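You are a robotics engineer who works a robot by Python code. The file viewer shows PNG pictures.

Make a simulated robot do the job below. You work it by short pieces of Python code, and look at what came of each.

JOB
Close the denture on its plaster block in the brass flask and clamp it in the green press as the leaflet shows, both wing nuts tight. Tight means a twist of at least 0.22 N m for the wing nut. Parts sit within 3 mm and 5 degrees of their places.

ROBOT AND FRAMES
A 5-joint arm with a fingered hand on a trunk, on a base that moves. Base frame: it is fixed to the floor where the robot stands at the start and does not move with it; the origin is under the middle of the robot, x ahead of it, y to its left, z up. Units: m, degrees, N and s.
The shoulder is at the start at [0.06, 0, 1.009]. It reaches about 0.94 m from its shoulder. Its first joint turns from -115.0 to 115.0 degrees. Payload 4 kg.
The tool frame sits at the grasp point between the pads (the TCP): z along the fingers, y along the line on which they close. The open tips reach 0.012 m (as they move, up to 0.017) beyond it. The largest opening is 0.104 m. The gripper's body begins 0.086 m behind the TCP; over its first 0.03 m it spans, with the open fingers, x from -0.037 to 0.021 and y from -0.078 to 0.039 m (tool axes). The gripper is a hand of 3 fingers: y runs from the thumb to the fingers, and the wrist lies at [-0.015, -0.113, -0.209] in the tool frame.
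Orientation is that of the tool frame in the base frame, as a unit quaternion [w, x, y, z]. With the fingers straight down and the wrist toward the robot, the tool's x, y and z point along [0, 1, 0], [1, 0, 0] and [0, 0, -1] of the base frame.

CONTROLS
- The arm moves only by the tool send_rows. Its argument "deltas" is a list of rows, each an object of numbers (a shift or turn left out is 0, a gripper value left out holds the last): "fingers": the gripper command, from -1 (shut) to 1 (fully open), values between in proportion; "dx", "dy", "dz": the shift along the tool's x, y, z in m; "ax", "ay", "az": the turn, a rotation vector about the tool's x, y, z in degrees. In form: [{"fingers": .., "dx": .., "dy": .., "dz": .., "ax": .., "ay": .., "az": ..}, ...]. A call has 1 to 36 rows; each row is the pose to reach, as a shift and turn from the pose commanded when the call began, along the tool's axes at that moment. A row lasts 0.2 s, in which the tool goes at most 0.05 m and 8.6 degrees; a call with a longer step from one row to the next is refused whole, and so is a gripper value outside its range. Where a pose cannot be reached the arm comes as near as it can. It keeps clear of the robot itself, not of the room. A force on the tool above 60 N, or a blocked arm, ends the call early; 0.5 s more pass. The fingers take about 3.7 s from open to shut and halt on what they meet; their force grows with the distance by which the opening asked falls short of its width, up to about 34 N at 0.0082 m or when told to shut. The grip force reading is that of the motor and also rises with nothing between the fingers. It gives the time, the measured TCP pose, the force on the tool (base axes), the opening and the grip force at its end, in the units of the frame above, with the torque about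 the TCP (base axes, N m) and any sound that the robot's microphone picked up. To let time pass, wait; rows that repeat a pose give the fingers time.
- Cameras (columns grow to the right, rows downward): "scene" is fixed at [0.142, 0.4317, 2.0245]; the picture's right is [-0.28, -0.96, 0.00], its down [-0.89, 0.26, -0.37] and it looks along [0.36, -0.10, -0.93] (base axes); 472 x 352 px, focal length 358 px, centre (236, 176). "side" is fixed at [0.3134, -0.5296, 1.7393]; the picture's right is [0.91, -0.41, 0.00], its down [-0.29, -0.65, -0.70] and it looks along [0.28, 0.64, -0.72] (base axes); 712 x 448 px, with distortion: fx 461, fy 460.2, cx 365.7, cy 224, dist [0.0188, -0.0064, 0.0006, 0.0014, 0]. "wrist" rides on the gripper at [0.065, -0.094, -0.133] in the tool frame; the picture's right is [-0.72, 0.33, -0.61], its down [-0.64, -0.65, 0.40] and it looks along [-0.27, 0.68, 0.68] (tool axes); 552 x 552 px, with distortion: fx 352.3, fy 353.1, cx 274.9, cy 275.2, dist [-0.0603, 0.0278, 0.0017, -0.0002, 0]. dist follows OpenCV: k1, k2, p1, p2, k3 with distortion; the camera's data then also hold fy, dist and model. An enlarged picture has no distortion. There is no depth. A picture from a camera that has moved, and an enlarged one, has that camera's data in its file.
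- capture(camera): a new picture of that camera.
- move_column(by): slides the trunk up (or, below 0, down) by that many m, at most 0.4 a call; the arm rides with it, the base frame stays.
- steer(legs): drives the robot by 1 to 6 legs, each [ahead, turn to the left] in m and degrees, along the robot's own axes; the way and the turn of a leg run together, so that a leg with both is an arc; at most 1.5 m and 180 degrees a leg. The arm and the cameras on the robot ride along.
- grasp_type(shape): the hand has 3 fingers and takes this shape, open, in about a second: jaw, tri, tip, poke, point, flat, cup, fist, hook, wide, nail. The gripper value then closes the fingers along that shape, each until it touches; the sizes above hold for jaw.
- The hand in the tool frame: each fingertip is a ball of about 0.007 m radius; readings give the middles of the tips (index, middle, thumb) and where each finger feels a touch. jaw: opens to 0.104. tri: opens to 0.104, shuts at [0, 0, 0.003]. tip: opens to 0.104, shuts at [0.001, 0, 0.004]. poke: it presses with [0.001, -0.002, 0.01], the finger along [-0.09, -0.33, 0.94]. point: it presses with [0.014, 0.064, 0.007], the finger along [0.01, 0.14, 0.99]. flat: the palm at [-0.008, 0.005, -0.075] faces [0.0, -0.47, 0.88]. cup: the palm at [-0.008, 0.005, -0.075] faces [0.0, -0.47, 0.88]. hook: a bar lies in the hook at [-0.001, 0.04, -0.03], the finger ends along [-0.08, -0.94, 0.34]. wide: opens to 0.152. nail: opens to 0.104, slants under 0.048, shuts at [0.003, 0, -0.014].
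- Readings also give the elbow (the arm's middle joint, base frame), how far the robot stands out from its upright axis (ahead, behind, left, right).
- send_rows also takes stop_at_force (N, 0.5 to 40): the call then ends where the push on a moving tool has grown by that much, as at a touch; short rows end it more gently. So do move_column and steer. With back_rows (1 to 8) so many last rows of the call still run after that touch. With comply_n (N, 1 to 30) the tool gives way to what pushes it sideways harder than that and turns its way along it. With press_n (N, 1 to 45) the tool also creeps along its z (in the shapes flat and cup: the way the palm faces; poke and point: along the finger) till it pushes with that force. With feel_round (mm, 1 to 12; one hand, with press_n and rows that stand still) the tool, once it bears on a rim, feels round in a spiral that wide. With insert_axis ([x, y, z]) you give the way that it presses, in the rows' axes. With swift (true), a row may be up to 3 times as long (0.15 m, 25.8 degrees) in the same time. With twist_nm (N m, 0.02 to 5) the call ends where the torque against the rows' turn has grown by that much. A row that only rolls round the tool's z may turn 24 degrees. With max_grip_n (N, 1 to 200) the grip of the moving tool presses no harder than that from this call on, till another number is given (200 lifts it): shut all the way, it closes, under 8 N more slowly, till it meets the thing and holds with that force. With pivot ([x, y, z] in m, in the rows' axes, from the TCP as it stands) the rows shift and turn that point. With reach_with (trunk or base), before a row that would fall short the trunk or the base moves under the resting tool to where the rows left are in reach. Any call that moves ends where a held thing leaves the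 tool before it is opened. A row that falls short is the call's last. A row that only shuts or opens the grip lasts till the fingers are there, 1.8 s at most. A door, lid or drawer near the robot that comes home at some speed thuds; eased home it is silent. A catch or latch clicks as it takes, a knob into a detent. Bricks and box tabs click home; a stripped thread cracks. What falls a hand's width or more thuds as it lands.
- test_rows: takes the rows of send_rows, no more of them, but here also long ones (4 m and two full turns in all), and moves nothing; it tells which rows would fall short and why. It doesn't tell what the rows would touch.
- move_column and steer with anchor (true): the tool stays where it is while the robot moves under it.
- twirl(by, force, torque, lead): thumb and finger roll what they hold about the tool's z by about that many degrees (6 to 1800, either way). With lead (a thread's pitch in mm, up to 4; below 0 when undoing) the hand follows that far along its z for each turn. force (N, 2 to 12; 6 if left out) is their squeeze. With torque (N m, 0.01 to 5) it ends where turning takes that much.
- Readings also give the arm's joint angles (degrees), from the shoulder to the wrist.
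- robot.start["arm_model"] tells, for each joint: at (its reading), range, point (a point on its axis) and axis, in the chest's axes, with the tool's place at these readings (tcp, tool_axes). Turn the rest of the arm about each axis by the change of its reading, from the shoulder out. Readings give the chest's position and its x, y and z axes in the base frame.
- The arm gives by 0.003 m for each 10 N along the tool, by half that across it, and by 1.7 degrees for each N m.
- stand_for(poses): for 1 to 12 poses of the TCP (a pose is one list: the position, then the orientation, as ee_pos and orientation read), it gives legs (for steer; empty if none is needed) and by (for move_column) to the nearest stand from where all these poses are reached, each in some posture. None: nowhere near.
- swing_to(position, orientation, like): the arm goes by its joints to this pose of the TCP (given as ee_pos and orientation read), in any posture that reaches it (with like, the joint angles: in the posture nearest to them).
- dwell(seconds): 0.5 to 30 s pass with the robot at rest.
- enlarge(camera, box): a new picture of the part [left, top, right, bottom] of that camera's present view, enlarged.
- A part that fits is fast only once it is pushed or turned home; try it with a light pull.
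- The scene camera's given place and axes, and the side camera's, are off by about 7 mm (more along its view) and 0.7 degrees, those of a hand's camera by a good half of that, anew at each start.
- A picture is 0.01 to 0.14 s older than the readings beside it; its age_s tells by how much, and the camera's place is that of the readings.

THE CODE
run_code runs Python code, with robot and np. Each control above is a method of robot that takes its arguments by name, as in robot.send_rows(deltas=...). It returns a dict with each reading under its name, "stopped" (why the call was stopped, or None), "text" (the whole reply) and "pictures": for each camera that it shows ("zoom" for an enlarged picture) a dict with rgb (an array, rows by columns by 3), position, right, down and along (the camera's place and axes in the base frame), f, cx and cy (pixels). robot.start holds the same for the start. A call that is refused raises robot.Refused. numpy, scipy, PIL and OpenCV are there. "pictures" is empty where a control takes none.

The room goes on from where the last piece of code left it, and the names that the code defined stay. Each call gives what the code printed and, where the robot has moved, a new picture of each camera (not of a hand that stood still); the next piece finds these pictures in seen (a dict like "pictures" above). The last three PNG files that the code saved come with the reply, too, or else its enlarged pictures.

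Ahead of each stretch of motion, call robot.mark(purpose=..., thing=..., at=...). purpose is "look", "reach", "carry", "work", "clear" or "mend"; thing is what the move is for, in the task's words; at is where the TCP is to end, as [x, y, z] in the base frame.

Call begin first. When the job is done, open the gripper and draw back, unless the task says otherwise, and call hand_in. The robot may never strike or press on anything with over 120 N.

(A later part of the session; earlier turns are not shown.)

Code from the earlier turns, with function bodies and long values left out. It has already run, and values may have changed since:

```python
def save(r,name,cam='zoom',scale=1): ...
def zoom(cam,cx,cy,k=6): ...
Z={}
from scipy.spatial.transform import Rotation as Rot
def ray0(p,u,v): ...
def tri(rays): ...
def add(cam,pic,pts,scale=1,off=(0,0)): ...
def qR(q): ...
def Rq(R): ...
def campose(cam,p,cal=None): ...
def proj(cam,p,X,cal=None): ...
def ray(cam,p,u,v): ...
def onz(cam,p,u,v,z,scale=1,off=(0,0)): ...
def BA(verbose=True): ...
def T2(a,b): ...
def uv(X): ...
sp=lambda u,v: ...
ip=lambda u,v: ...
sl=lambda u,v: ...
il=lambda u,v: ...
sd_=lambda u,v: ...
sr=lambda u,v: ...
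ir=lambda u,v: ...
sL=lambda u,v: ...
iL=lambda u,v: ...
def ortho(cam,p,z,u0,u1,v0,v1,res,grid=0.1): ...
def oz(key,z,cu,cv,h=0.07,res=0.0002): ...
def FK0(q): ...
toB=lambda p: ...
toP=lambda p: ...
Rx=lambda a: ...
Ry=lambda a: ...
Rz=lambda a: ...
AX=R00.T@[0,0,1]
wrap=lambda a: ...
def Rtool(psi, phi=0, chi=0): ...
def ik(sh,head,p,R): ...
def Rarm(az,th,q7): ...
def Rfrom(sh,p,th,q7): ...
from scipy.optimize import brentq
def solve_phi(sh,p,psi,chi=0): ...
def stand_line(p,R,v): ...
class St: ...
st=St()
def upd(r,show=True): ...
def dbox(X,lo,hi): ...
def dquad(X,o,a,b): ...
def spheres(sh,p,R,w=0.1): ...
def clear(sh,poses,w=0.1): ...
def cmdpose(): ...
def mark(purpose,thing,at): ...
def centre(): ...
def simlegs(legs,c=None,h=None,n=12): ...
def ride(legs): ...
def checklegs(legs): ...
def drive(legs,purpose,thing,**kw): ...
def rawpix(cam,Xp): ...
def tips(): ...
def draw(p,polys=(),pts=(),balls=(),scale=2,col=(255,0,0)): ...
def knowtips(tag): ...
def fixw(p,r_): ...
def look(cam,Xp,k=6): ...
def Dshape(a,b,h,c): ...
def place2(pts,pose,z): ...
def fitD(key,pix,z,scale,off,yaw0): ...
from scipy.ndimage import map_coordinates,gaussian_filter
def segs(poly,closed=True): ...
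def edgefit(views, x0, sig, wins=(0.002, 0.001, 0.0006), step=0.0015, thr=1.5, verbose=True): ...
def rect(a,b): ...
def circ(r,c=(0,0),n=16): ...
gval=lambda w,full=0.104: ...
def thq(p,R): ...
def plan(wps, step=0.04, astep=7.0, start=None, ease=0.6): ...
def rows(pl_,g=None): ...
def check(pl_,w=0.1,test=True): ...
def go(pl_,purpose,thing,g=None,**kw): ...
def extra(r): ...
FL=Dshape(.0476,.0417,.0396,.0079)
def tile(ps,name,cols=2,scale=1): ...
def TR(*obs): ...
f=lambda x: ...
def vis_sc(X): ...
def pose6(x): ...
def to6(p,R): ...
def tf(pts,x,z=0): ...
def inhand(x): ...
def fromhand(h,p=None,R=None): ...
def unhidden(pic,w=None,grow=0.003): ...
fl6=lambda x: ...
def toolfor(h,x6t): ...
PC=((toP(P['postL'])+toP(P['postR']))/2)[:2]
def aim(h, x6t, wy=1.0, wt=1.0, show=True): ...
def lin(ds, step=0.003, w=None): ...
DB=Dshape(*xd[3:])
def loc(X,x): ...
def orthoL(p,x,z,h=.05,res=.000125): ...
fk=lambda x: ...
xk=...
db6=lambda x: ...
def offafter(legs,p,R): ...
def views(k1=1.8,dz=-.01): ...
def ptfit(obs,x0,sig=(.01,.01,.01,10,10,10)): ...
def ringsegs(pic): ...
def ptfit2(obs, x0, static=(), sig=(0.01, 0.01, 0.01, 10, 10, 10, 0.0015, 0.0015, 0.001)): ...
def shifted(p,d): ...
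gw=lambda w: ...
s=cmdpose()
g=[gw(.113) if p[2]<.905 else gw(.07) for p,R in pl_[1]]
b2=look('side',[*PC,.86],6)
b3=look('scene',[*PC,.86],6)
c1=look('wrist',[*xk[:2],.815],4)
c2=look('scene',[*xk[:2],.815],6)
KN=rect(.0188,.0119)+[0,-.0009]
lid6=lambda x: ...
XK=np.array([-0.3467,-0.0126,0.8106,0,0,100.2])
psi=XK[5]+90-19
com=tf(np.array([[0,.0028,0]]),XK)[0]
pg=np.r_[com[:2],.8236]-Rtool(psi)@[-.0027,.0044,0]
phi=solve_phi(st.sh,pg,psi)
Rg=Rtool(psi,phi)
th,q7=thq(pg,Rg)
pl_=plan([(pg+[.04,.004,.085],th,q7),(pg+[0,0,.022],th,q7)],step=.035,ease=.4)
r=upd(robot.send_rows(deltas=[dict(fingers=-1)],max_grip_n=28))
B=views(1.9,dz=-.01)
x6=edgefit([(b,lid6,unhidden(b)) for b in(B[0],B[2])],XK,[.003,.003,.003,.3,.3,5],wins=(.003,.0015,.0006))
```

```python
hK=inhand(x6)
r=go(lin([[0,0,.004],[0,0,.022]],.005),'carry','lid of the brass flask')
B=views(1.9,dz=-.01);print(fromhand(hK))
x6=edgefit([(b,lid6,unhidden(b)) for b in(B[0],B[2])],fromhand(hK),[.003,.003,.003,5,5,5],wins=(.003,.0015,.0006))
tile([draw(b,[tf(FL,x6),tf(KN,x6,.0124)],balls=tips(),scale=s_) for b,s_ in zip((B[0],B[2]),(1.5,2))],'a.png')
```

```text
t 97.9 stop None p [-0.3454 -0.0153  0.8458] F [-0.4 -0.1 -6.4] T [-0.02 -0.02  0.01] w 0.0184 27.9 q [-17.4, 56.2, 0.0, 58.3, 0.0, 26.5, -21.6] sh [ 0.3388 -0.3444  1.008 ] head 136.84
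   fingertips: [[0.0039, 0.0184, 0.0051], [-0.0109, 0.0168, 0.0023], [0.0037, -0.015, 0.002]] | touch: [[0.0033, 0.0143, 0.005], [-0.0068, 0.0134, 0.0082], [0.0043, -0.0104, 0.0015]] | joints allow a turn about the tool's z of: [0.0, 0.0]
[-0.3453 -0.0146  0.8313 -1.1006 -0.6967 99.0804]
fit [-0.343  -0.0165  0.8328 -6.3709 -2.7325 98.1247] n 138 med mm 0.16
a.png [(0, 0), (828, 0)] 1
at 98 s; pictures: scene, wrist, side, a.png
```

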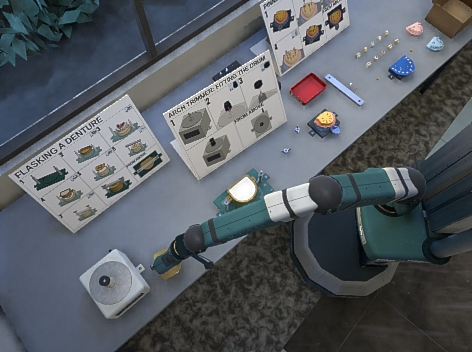

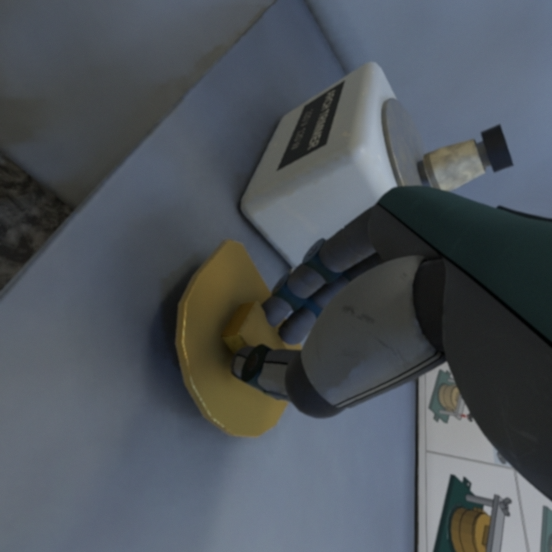

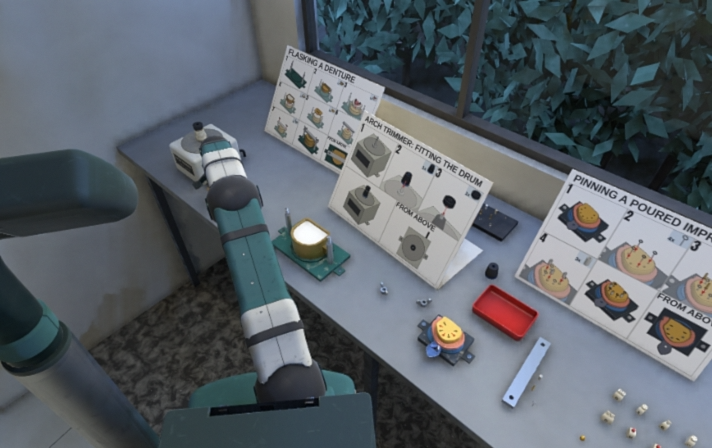

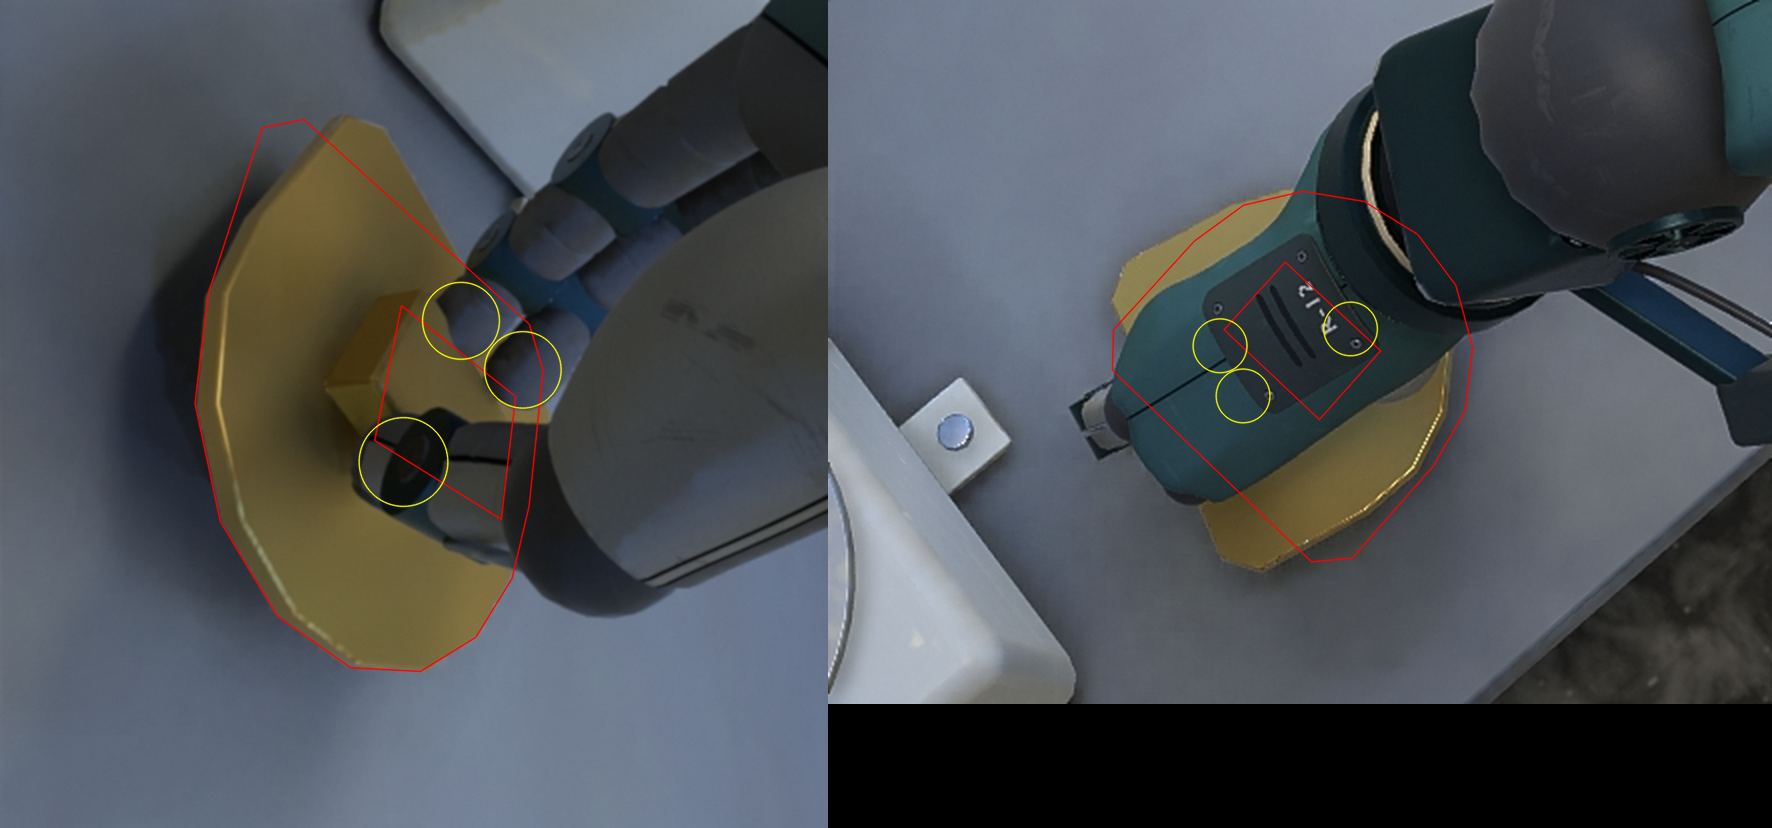

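```python
x6=ptfit([(B[0],1.5,(0,0),[((-.0397,.0396,0),(385,128)),((-.0476,.0317,0),(343,116)),((-.0476,0,0),(254,217)),((-.0188,-.0128,.012),(377,382)),((-.0188,.011,.012),(424,291)),((-.0188,-.0128,0),(323,388))]),(B[2],2,(828,0),[((-.0397,.0396,0),(1222,562)),((-.0476,.0317,0),(1262,571)),((.0397,.0396,0),(1112,301)),((.0476,.0317,0),(1122,263))])],x6+[0,0,0,-8,0,-15],sig=(.01,.01,.01,30,30,30))
x6=edgefit([(b,lid6,unhidden(b)) for b in(B[0],B[2])],x6,[.003,.003,.003,5,5,5],wins=(.001,.0006));hK=inhand(x6)
print(hK,Rot.from_matrix(hK[1]).as_euler('xyz',degrees=True))
p_,R_=pose6(x6);print('tips in lid',(tips()-p_)@R_,'touch',(st.p+np.array(st.r['touch'])@st.R.T-p_)@R_)
print('lowest',tf(FL,x6,-.004)[:,2].min(),tf(DB,x6,-.010)[:,2].min())
pt_,Rt=toolfor(hK,[*PC,.874,0,0,0]);a=Rt@AX;print('az',np.degrees(np.arctan2(a[1],a[0])),stand_line(pt_,Rt,-.41))
tile([draw(b,[tf(FL,x6),tf(KN,x6,.0124)],balls=tips(),scale=s_) for b,s_ in zip((B[0],B[2]),(1.5,2))],'a.png')
```

```text
ptfit [-0.3471 -0.013   0.8292 -6.4571 -1.8022 78.1185] max mm 1.6
fit [-0.3461 -0.0137  0.83   -6.8131 -2.0334 76.9747] n 198 med mm 0.22
(array([0.0022, 0.001 , 0.0157]), array([[-0.9397, -0.0538, -0.3376],
       [-0.0762,  0.9956,  0.0536],
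       [ 0.3333,  0.0761, -0.9398]])) [ 175.3696  -19.4679 -175.3618]
tips in lid [[-0.0064  0.0164  0.0104]
 [ 0.0067  0.0154  0.0179]
 [-0.0047 -0.017   0.0116]] touch [[-0.0056  0.0124  0.0105]
 [ 0.005   0.0123  0.0108]
 [-0.0058 -0.0125  0.0121]]
lowest 0.8189282735145219 0.8138517010774342
az 71.53745664558097 [-0.1477 -0.41  ]
a.png [(0, 0), (828, 0)] 1
at 98 s; pictures: a.png
```

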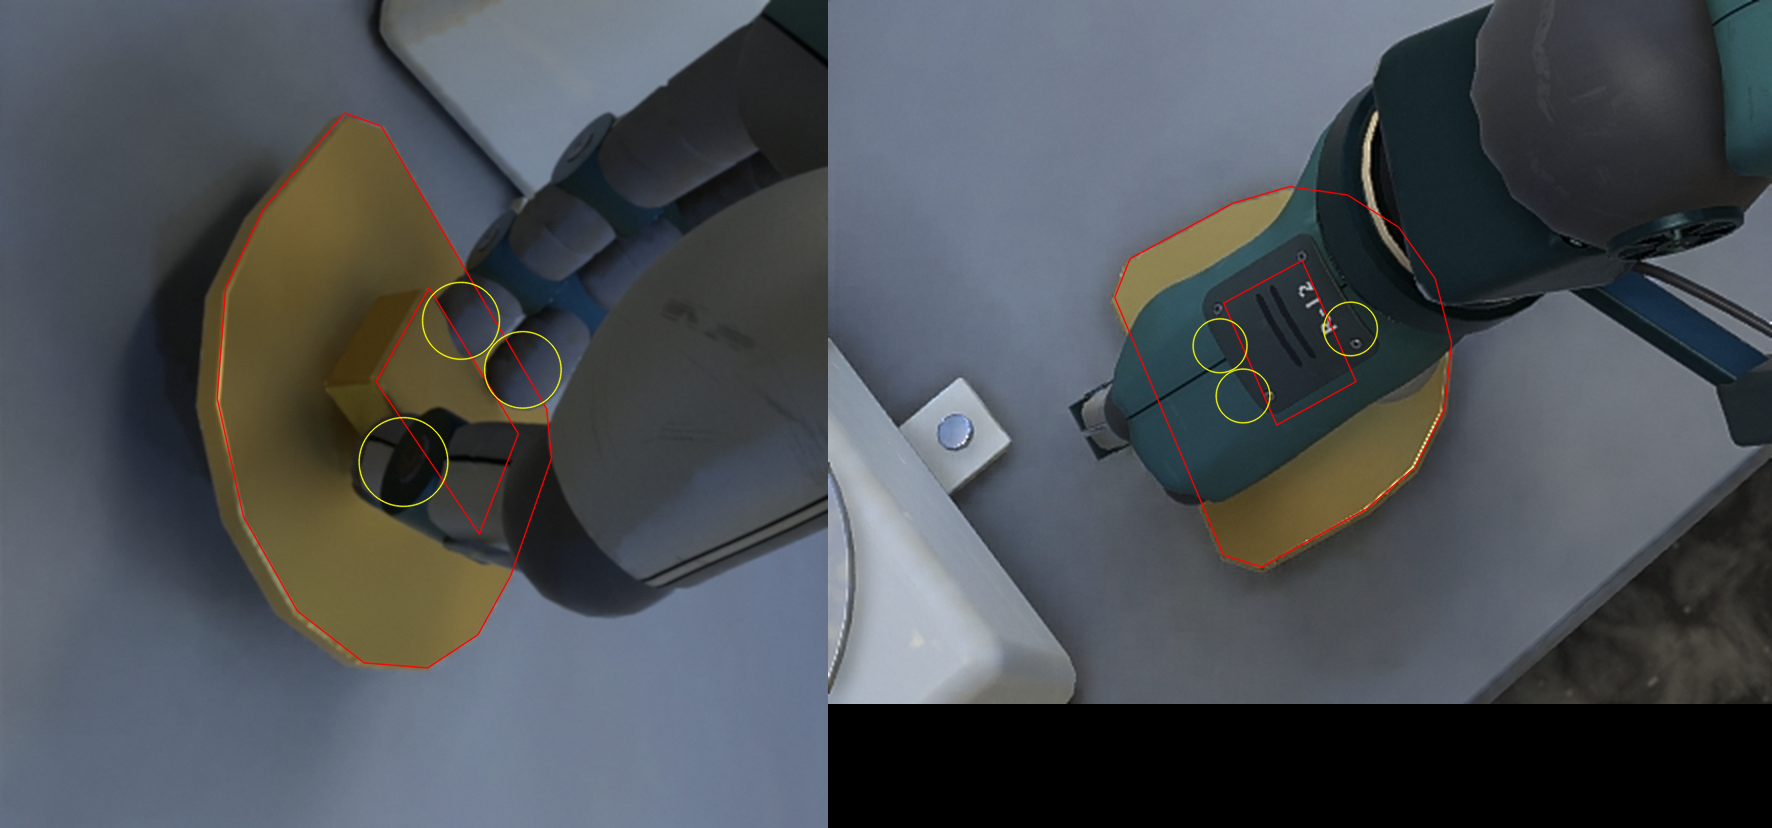

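```python
r=go(lin([[0,0,-.010],[0,0,-.023]],.004),'mend','lid of the brass flask',stop_at_force=9)
B=views(1.9,dz=-.01)
x6=edgefit([(b,lid6,unhidden(b)) for b in(B[0],B[2])],[-.3465,-.0128,.8108,0,0,77],[.003,.003,.003,3,3,5],wins=(.003,.0015,.0006))
tile([draw(b,[tf(FL,x6),tf(KN,x6,.0124)],balls=tips(),scale=s_) for b,s_ in zip((B[0],B[2]),(1.5,2))],'a.png')
```

```text
t 99.9 stop stopped in row 6: the force on the tool changed by as much as was asked; the commanded pose now lies on the row's line, as far along as the tool got p [-0.3456 -0.0137  0.8294] F [ 0.8  0.8 -1.6] T [-0.02 -0.02 -0.07] w 0.0117 27.7 q [-17.3, 57.6, 0.0, 58.8, 0.0, 24.2, -21.7] sh [ 0.3391 -0.3446  1.0093] head 136.83
   fingertips: [[0.0116, 0.01, 0.0043], [-0.0111, 0.009, -0.0001], [-0.0045, -0.0086, 0.0017]] | touch: [[0.0108, 0.0067, 0.0041], -, [-0.002, -0.0128, 0.0097]] | joints allow a turn about the tool's z of: [0.0, 0.0] | stopped in row 6: the force on the tool changed by as much as was asked; the commanded pose now lies on the row's line, as far along as the tool got
fit [-0.3443 -0.0126  0.8098 -0.4034  2.1957 79.2519] n 117 med mm 0.27
a.png [(0, 0), (828, 0)] 1
at 100 s; pictures: scene, wrist, side, a.png
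```

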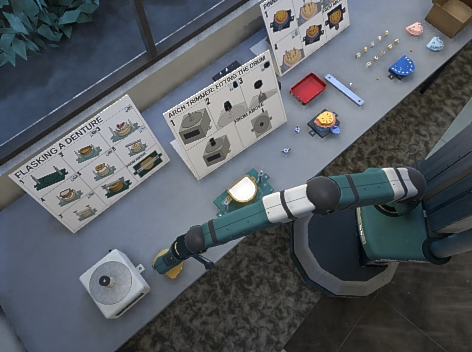

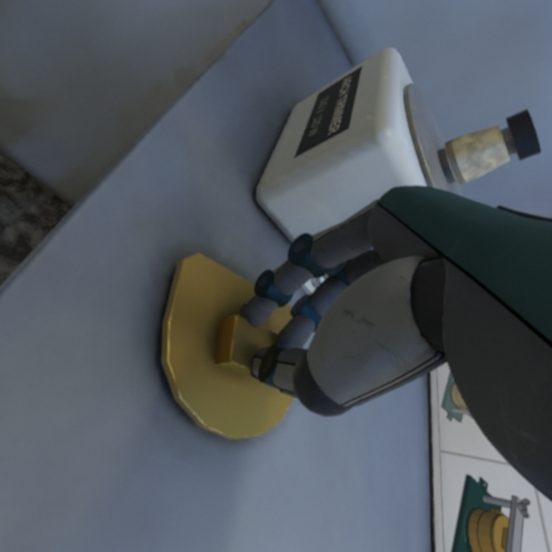

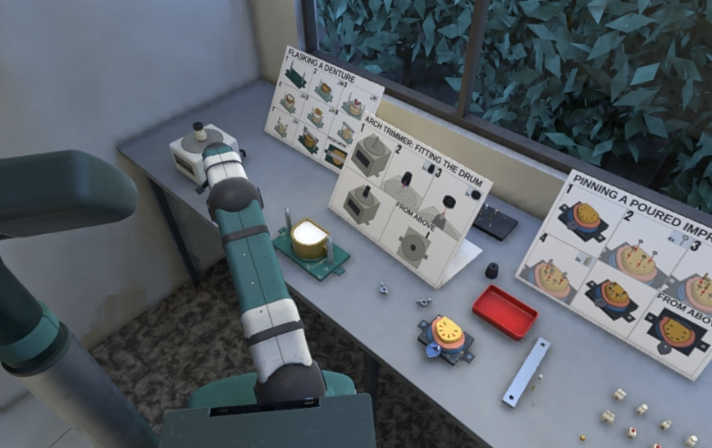

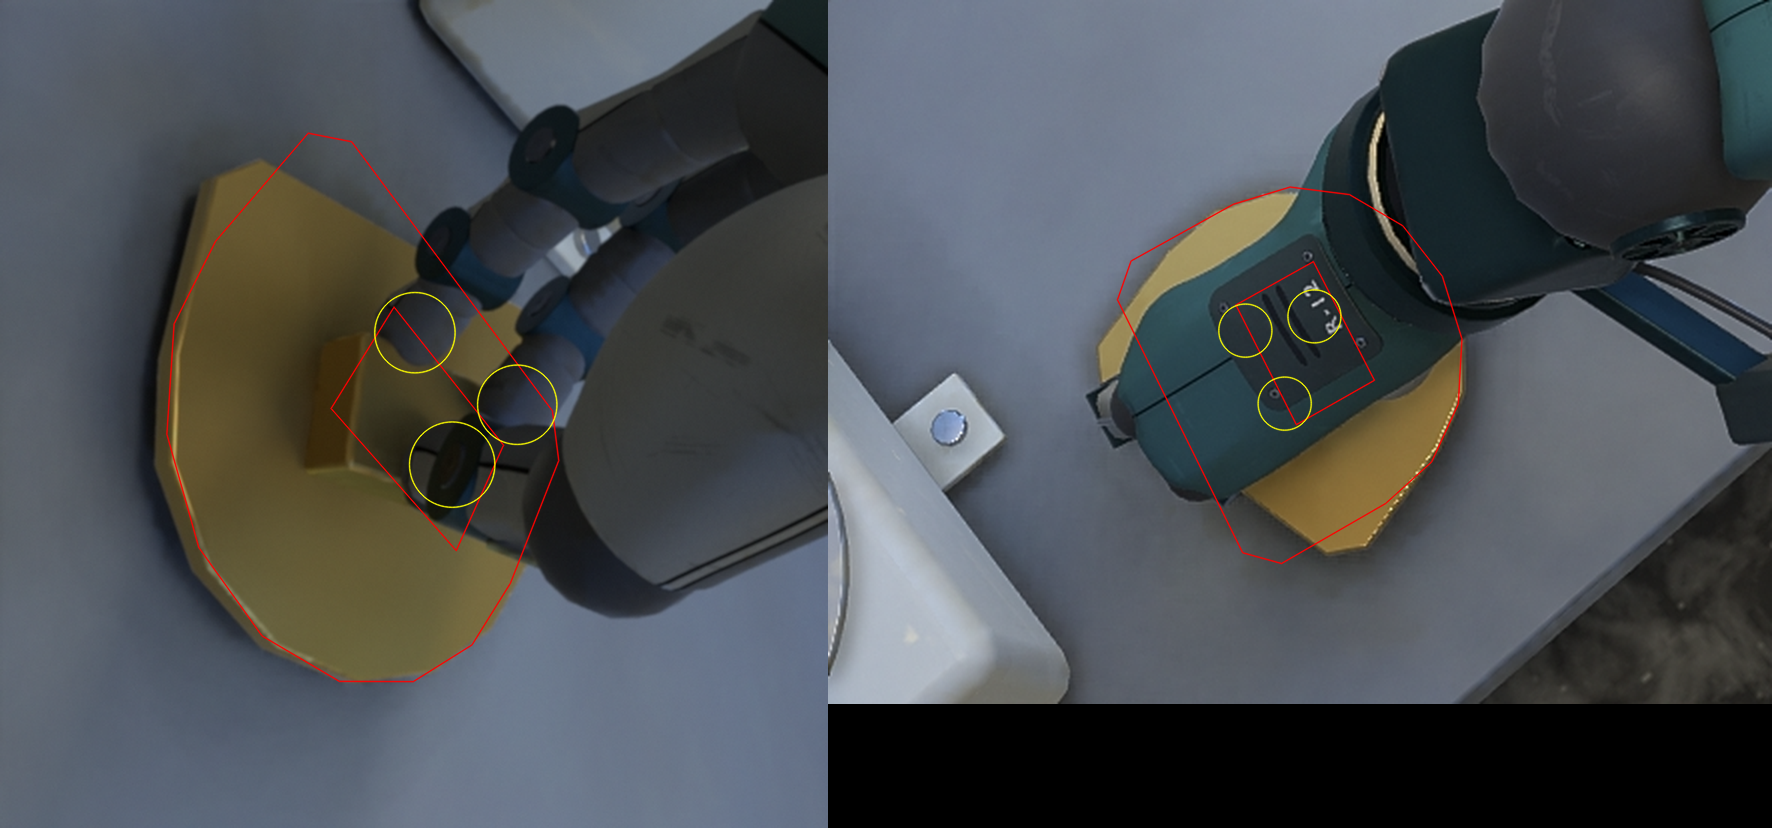

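```python
mark('mend','lid of the brass flask',st.p)
r=upd(robot.send_rows(deltas=[dict(fingers=gw(.046))]));extra(r)
def lidfit(guess,yaws,B):
    best=None
    for b in B[:1]:
        img=gaussian_filter(b['rgb'].astype(float),(1.5,1.5,0));G=np.sqrt(sum(np.gradient(img[...,c])[0]**2+np.gradient(img[...,c])[1]**2 for c in range(3)));G=gaussian_filter(np.minimum(G,4),1.5);keep=unhidden(b)
        L=np.concatenate([np.linspace(a,c,max(2,int(np.linalg.norm(c-a)/.003))) for a,c in lid6(np.zeros(6))])
        for yw in yaws:
            k_=keep(tf(L,[*guess[:5],yw]))
            for du in np.arange(-.008,.0081,.001):
                for dv in np.arange(-.008,.0081,.001):
                    x=np.array([guess[0]+du,guess[1]+dv,*guess[2:5],yw]);px=proj(b['cam'],b,toB(tf(L[k_],x)));sc=map_coordinates(G,[px[:,1],px[:,0]],order=1).mean()
                    if best is None or sc>best[0]:best=(sc,x)
    return edgefit([(b,lid6,unhidden(b)) for b in B],best[1],[.003,.003,.001,.2,.2,5],wins=(.0015,.0006))
B=views(1.9,dz=-.01);B=(B[0],B[2])
x6=lidfit([-.3465,-.0128,.8106,0,0,106],np.arange(98,114,2),B)
tile([draw(b,[tf(FL,x6),tf(KN,x6,.0124)],balls=tips(),scale=s_) for b,s_ in zip(B,(1.5,2))],'a.png')
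p_,R_=pose6(x6);print('tips in lid',(tips()-p_)@R_)
```

```text
t 102.1 stop None p [-0.3461 -0.014   0.8295] F [0.1 0.4 0.4] T [-0.02  0.01 -0.02] w 0.047 0.0 q [-17.3, 57.7, 0.0, 58.7, 0.0, 24.2, -21.7] sh [ 0.3389 -0.3451  1.01  ] head 136.83
   mean force: [-0.05, -0.14, -0.54] | fingertips: [[0.0057, 0.0317, 0.0036], [-0.0109, 0.03, 0.0032], [-0.0001, -0.0318, 0.003]] | joints allow a turn about the tool's z of: [0.0, 0.0]
fit [ -0.3443  -0.0072   0.8101  -1.2112   0.5357 106.0568] n 216 med mm 0.13
a.png [(0, 0), (828, 0)] 1
tips in lid [[ 0.0027  0.0346  0.0144]
 [ 0.0165  0.0264  0.019 ]
 [-0.019  -0.0253  0.0163]]
at 102 s; pictures: scene, wrist, side, a.png
```

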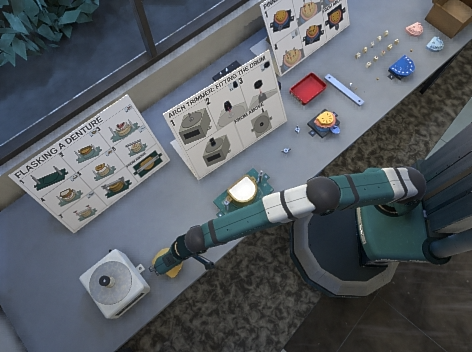

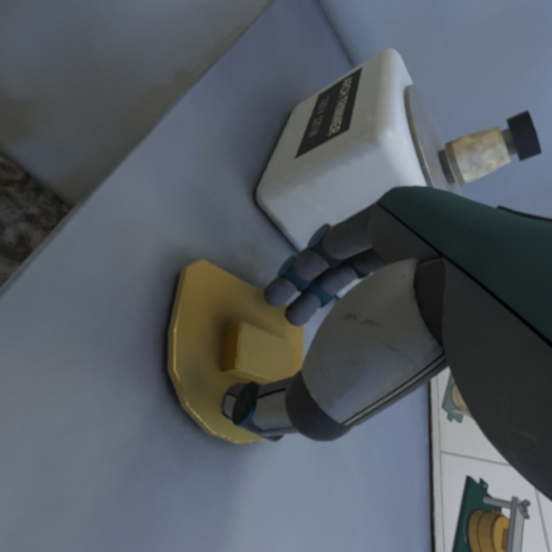

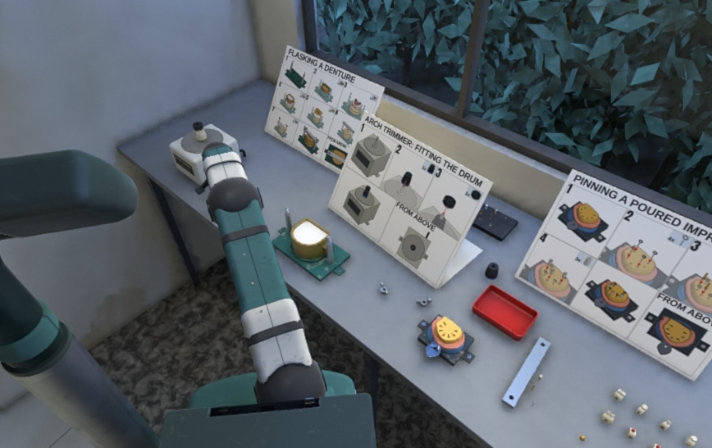

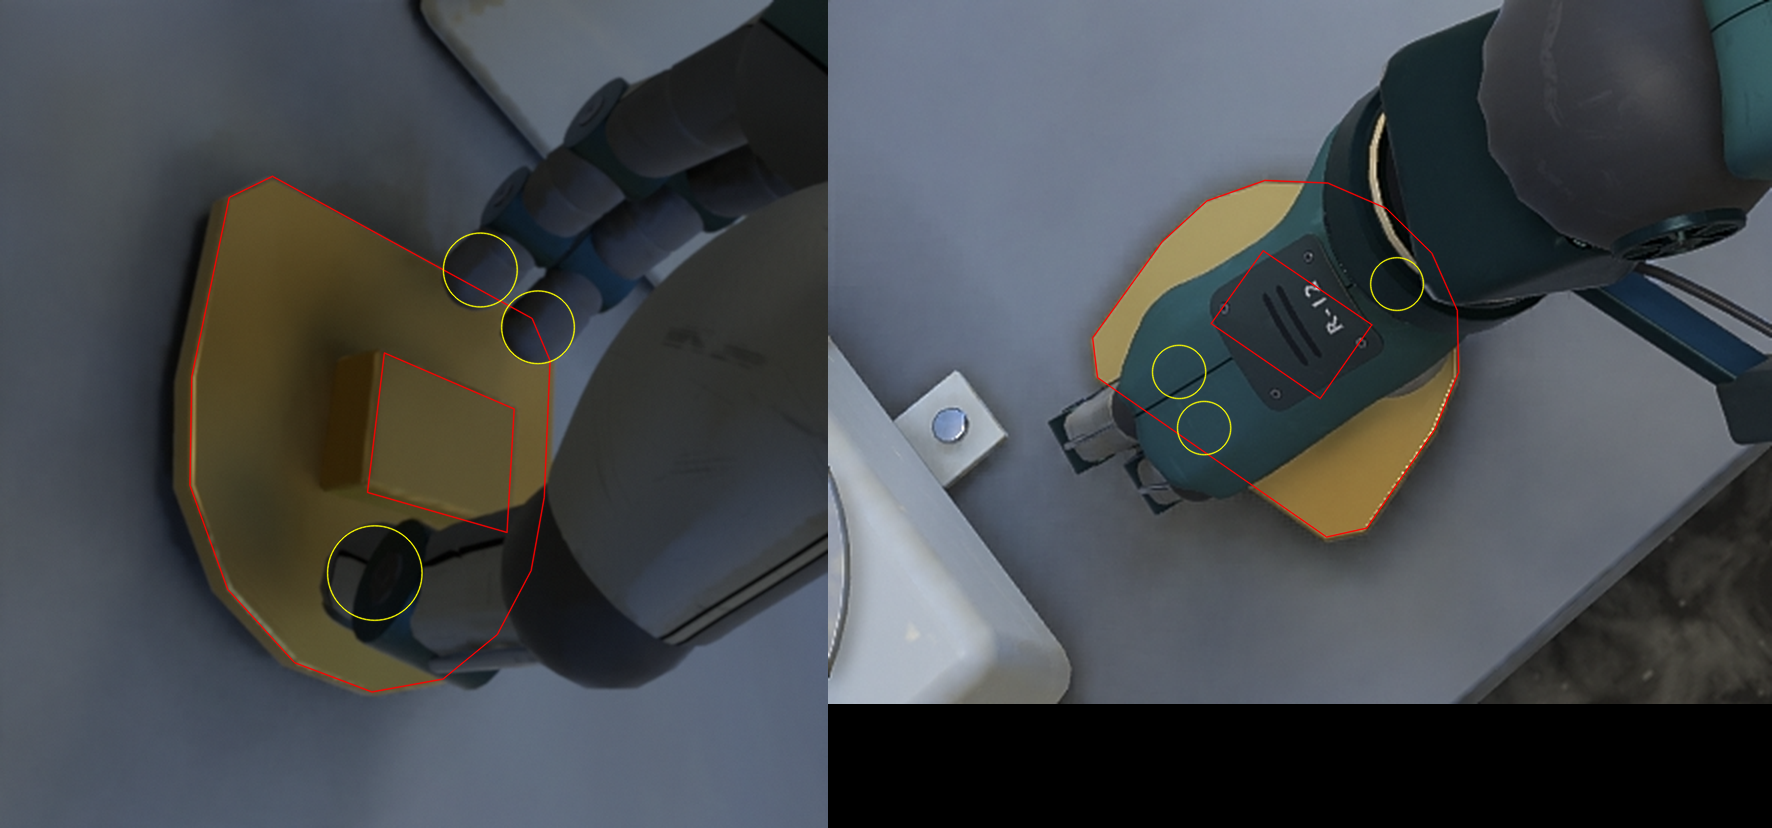

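```python
def solve_psi(sh,p,phi,chi=0):
    a=np.degrees(np.arctan2(*(p-sh)[[1,0]]));return brentq(lambda s:ik(sh,0,p,Rtool(s,phi,chi))['off'],a-70,a+70)
def upright(p,phi=0,chi=0): p=np.array(p,float);return Rtool(solve_psi(st.sh,p,phi,chi),phi,chi)
def tipwp(X,tip,phi=0,chi=0):
    p=np.array(X,float)
    for _ in range(3): R=upright(p,phi,chi);p=X-R@tip
    return (p,*thq(p,R))
def simpush(x,s0,dist,rho,face=.011,com=.0028,rb=.0063,lean=10):
    c=place2([[0,com]],x,0)[0,:2];yaw=x[2];s_=s0;out=[];L=0;prev=None
    while L<dist:
        Q=Rz(yaw)[:2,:2];b=c+Q@[s_,face+rb-com]
        if prev is not None:L+=np.linalg.norm(b-prev)
        prev=b;out.append((b,yaw));F=np.array([np.sin(np.radians(lean)),-np.cos(np.radians(lean))])*.0005
        w_=(s_*F[1]-(face-com)*F[0])/rho**2;c=c+Q@F;yaw+=np.degrees(w_);s_+=rb*w_
    return out
xx=np.array([-.3443,-.0072,106.]);o=simpush(xx,.017,.046,.032);print(o[-1])
IT=np.array([.006,.031,.004]);zb=.8106+.0095
wps=[tipwp(np.r_[place2([[.017,.0215]],xx,0)[0,:2],zb],IT,-4)]+[tipwp(np.r_[o[i][0],zb],IT,-4) for i in np.linspace(0,len(o)-1,5).astype(int)]
pl_=plan(wps,step=.006,astep=5,ease=.7)
if check(pl_,.046): go(pl_,'mend','lid of the brass flask')
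B=views(1.9,dz=-.01);B=(B[0],B[2])
def guess(yw): t=tips()[0];return np.r_[t[:2]-Rz(yw)[:2,:2]@[.014,.0173],.8106,0,0,yw]
x6=lidfit(guess(72),np.arange(58,92,2),B)
tile([draw(b,[tf(FL,x6),tf(KN,x6,.0124)],balls=tips(),scale=s_) for b,s_ in zip(B,(1.5,2))],'a.png')
p_,R_=pose6(x6);print('tips in lid',(tips()-p_)@R_,solve_psi(st.sh,x6[:3],-3)-90)
```

```text
(array([-0.3213,  0.0147]), np.float64(72.67135760650922))
13 rows ok True qmin [-17.  51.  56.  20. -18.] qmax [-13.  59.  71.  27.  -7.] {'trim': (0.039, 'fing')}
every row is in reach
t 105.0 stop None p [-0.2917  0.0071  0.825 ] F [-1.3  0.6  0.6] T [-0.03  0.01  0.01] w 0.0468 0.0 q [-13.1, 51.6, 0.0, 70.4, 0.0, 21.0, -6.7] sh [ 0.3385 -0.3453  1.0096] head 136.83
   fingertips: [[0.0055, 0.0296, 0.0038], [-0.0109, 0.03, 0.0032], [0.0, -0.0308, 0.0025]] | touch: [[0.0046, 0.0244, 0.0035], -, -] | joints allow a turn about the tool's z of: [0.0, 0.0]
fit [-0.308  -0.003   0.8094  0.423  -0.4089 74.6429] n 300 med mm 0.12
a.png [(0, 0), (828, 0)] 1
tips in lid [[ 0.0138  0.0169  0.0113]
 [ 0.03    0.0147  0.0129]
 [ 0.0094 -0.0435  0.0129]] 65.14151529244165
at 105 s; pictures: scene, wrist, side, a.png
```

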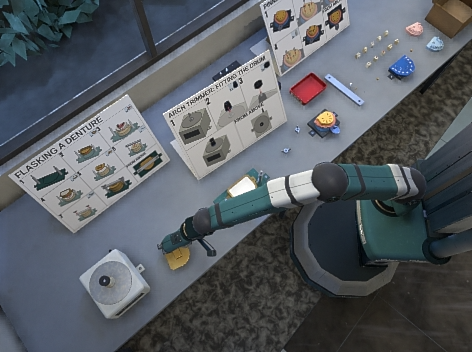

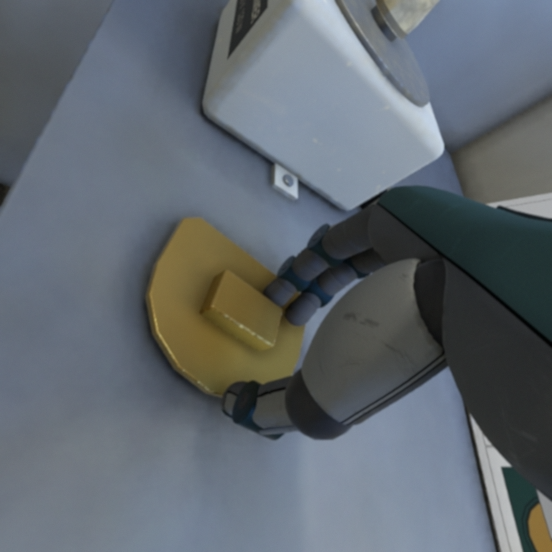

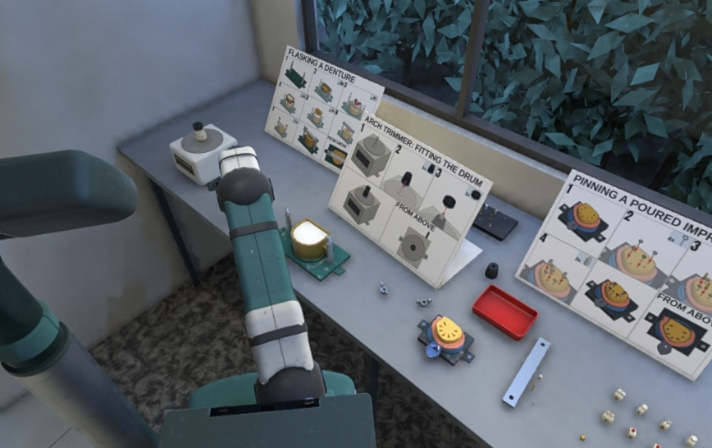

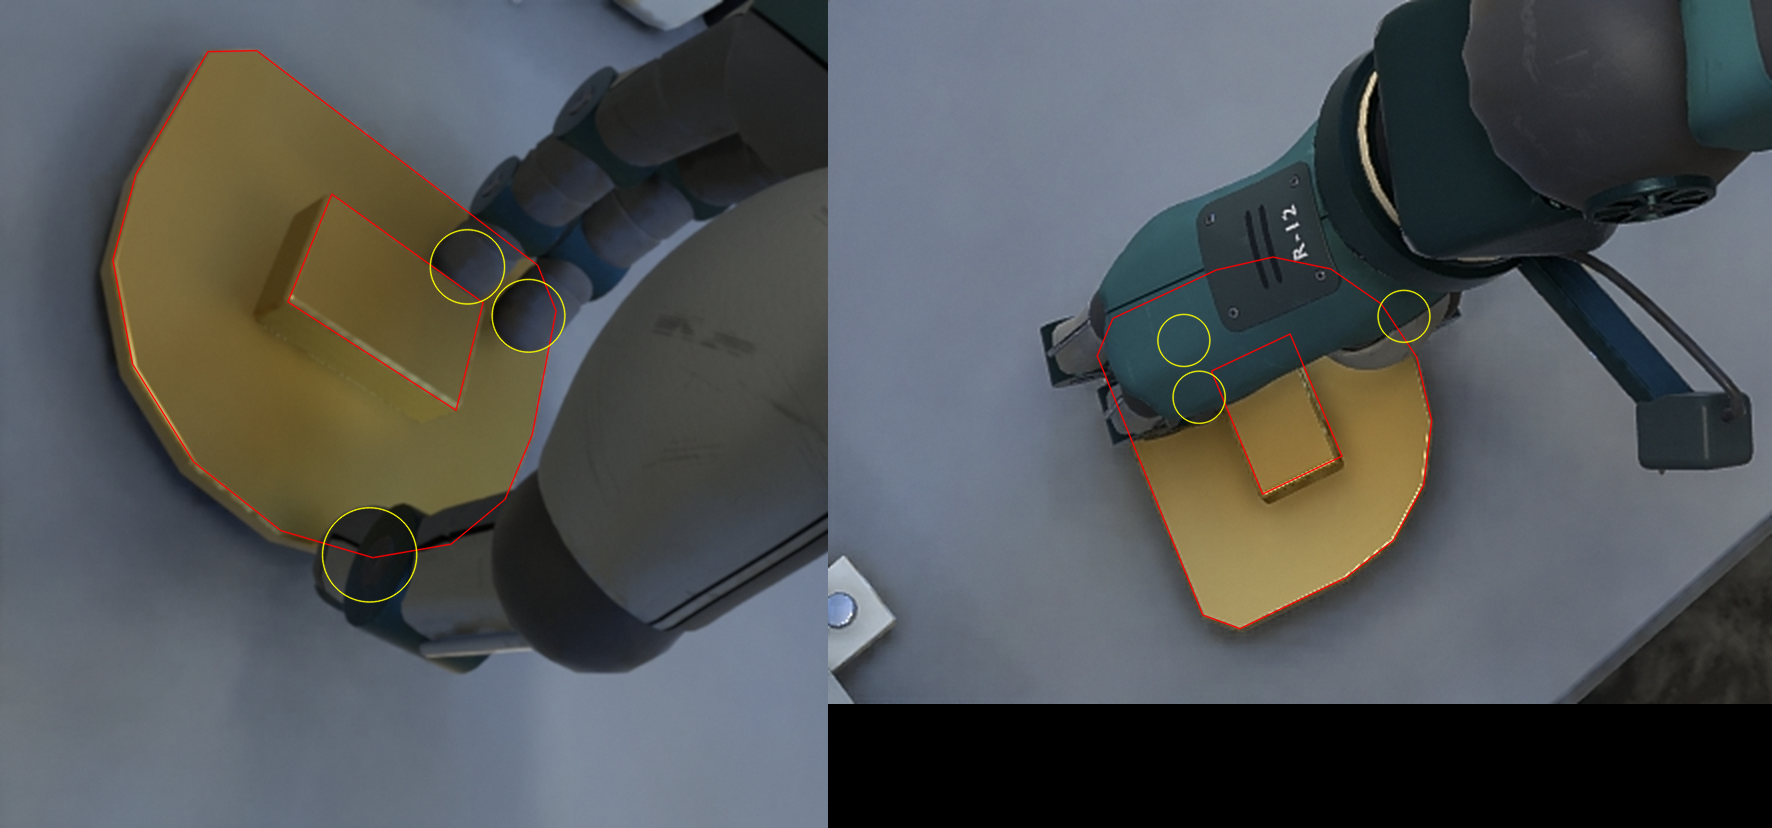

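```python
xx=x6[[0,1,5]];o=simpush(xx,.0138,.016,.033);print(o[-1])
yw=o[-1][1];cen=o[-1][0]-Rz(yw)[:2,:2]@[.0128,.0173];xe=np.r_[cen,yw]
pg=place2([[-.0013,-.0009]],xe,.8245)[0];Rg=upright(pg,-3.5,-1.5);th,q7=thq(pg,Rg)
w1=tipwp(np.r_[o[-1][0],zb-.0005],IT,-4)
pl1=plan([tipwp(np.r_[o[len(o)//2][0],zb-.0005],IT,-4),w1],step=.006,ease=.8)
pl2=plan([(place2([[.012,-.004]],xe,.8245)[0],th,q7),(pg,th,q7)],step=.009,start=pl1[1][-1],ease=.7)
pl_=(pl1[0],pl1[1]+pl2[1])
if check(pl_,.046): go(pl_,'mend','lid of the brass flask',[gw(.046)]*(len(pl_[1])-2)+[gw(.038)]*2)
B=views(1.9,dz=-.01);B=(B[0],B[2])
x6=lidfit([*cen,.8101,0,0,yw],np.arange(58,74,2),B)
tile([draw(b,[tf(FL,x6),tf(KN,x6,.0124)],balls=tips(),scale=s_) for b,s_ in zip(B,(1.5,2))],'a.png')
xw=edgefit([(B[0],lid6,unhidden(B[0]))],x6,[.003,.003,.003,.2,.2,5],wins=(.0015,.0006))
p_,R_=pose6(xw);print('tips in lid',(tips()-p_)@R_,'tcp',(st.p-p_)@R_,solve_psi(st.sh,x6[:3],-3.5)-90)
```

```text
(array([-0.305,  0.013]), np.float64(64.36431807624007))
8 rows ok True qmin [-14.  49.  72.  17.  -7.] qmax [-13.  51.  76.  20.  -6.] {}
every row is in reach
t 107.0 stop None p [-0.2938 -0.0065  0.8254] F [-0.9 -0.3  0.1] T [0.01 0.03 0.  ] w 0.0391 0.1 q [-14.2, 50.2, 0.0, 73.7, 0.0, 17.5, -5.7] sh [ 0.34   -0.3442  1.0102] head 136.83
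   fingertips: [[0.0057, 0.026, 0.0042], [-0.0111, 0.0252, 0.0037], [0.0002, -0.0257, 0.0027]] | joints allow a turn about the tool's z of: [0.0, 0.0]
fit [-0.2939 -0.0065  0.8118  0.0271 -1.484  63.9962] n 232 med mm 0.25
a.png [(0, 0), (828, 0)] 1
fit [-0.2932 -0.007   0.8129  0.1231 -1.8143 63.8244] n 146 med mm 0.18
tips in lid [[-0.0059  0.0265  0.0095]
 [ 0.0109  0.0261  0.0107]
 [ 0.0011 -0.0251  0.0085]] tcp [0.0004 0.0004 0.0126] 65.67358249120142
at 107 s; pictures: scene, wrist, side, a.png
```

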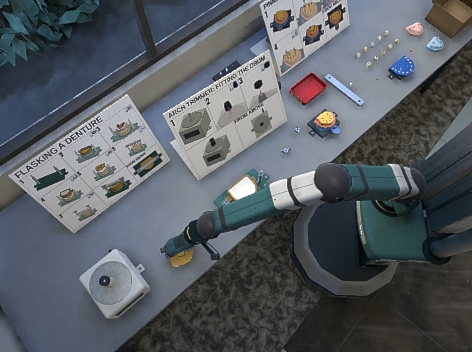

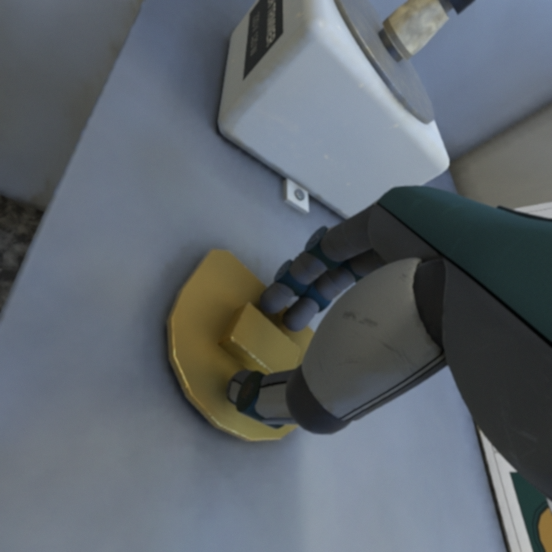

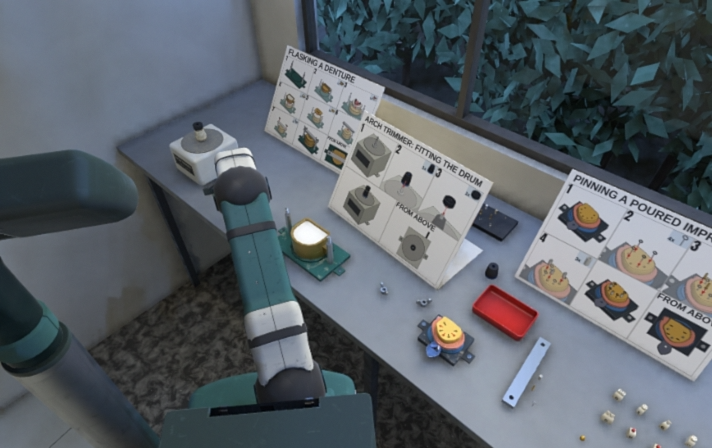

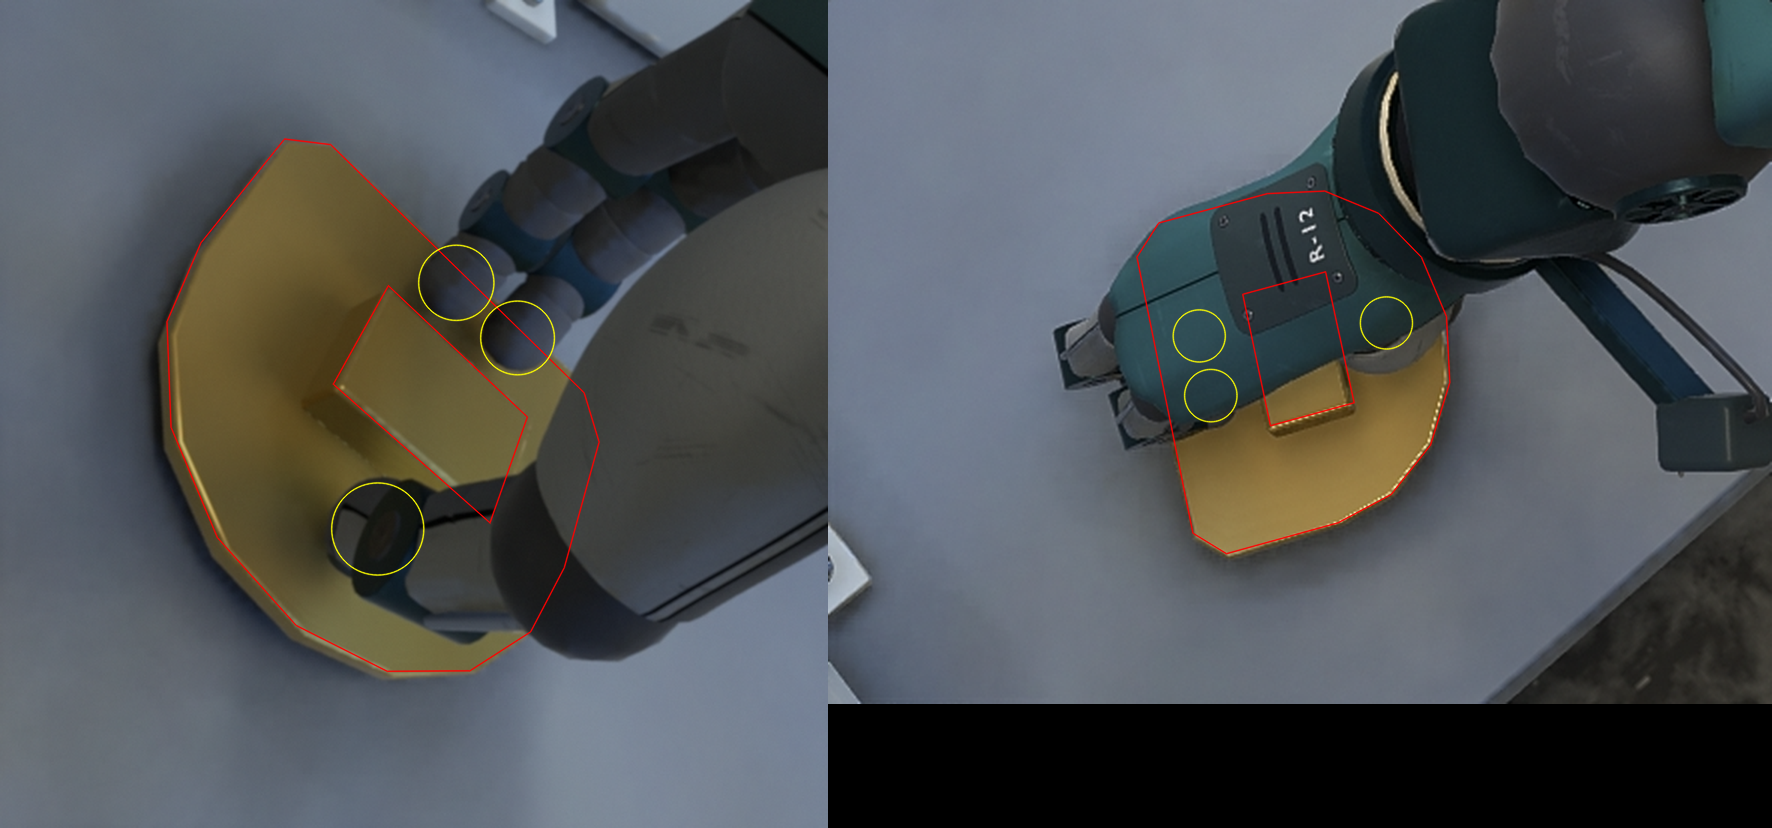

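```python
dxy=Rz(64)@[-.0015,-.001,-.001]
s=cmdpose();pl_=plan([(s[0]+dxy,*thq(s[0],upright(s[0],-2.3,-1.5)))],start=s);pl_=(pl_[0],pl_[1]*4)
r=go(pl_,'reach','lid of the brass flask',press_n=3);print(tips())
r=upd(robot.send_rows(deltas=[dict(fingers=-1)],max_grip_n=26));extra(r)
B=views(1.9,dz=-.01);B=(B[0],B[2])
x6=edgefit([(b,lid6,unhidden(b)) for b in B],[*x6[:2],.8105,0,0,x6[5]],[.003,.003,.001,.3,.3,5],wins=(.002,.001,.0006));hK=inhand(x6)
p_,R_=pose6(x6);print('tips in lid',(tips()-p_)@R_)
tile([draw(b,[tf(FL,x6),tf(KN,x6,.0124)],balls=tips(),scale=s_) for b,s_ in zip(B,(1.5,2))],'a.png')
```

```text
t 108.3 stop None p [-0.2937 -0.009   0.8244] F [0.3 0.4 3.1] T [-0.03 -0.09  0.01] w 0.0379 0.2 q [-14.2, 50.0, 0.0, 74.2, 0.0, 17.1, -3.8] sh [ 0.3399 -0.3453  1.0094] head 136.83
   mean force: [1.11, -0.01, 3.78] | fingertips: [[0.0058, 0.0257, 0.0043], [-0.0111, 0.0252, 0.0037], [0.0002, -0.0268, 0.0034]] | touch: [-, -, [0.0044, -0.0301, 0.0125]] | joints allow a turn about the tool's z of: [0.0, 0.0]
[[-0.3194 -0.0028  0.8206]
 [-0.3116  0.0121  0.8219]
 [-0.2697 -0.0207  0.8202]]
t 110.0 stop None p [-0.2957 -0.0099  0.8234] F [-0.3 -0.9  3. ] T [ 0.02 -0.03  0.02] w 0.02 26.5 q [-14.2, 50.0, 0.0, 74.4, 0.0, 16.9, -3.8] sh [ 0.3375 -0.3458  1.0095] head 136.84
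   mean force: [0.0, 0.15, 2.72] | fingertips: [[0.0064, 0.0169, 0.0035], [-0.0109, 0.0173, 0.0039], [0.0007, -0.0144, 0.002]] | touch: [[0.0068, 0.014, 0.0031], [-0.0109, 0.0146, 0.004], [0.0001, -0.0104, 0.003]] | joints allow a turn about the tool's z of: [0.0, 0.0]
fit [-0.295  -0.0064  0.8115  0.1478 -0.3746 65.9108] n 236 med mm 0.13
tips in lid [[-0.0091  0.0164  0.0088]
 [ 0.0082  0.0162  0.009 ]
 [-0.0045 -0.0151  0.0094]]
a.png [(0, 0), (828, 0)] 1
at 110 s; pictures: scene, wrist, side, a.png
```

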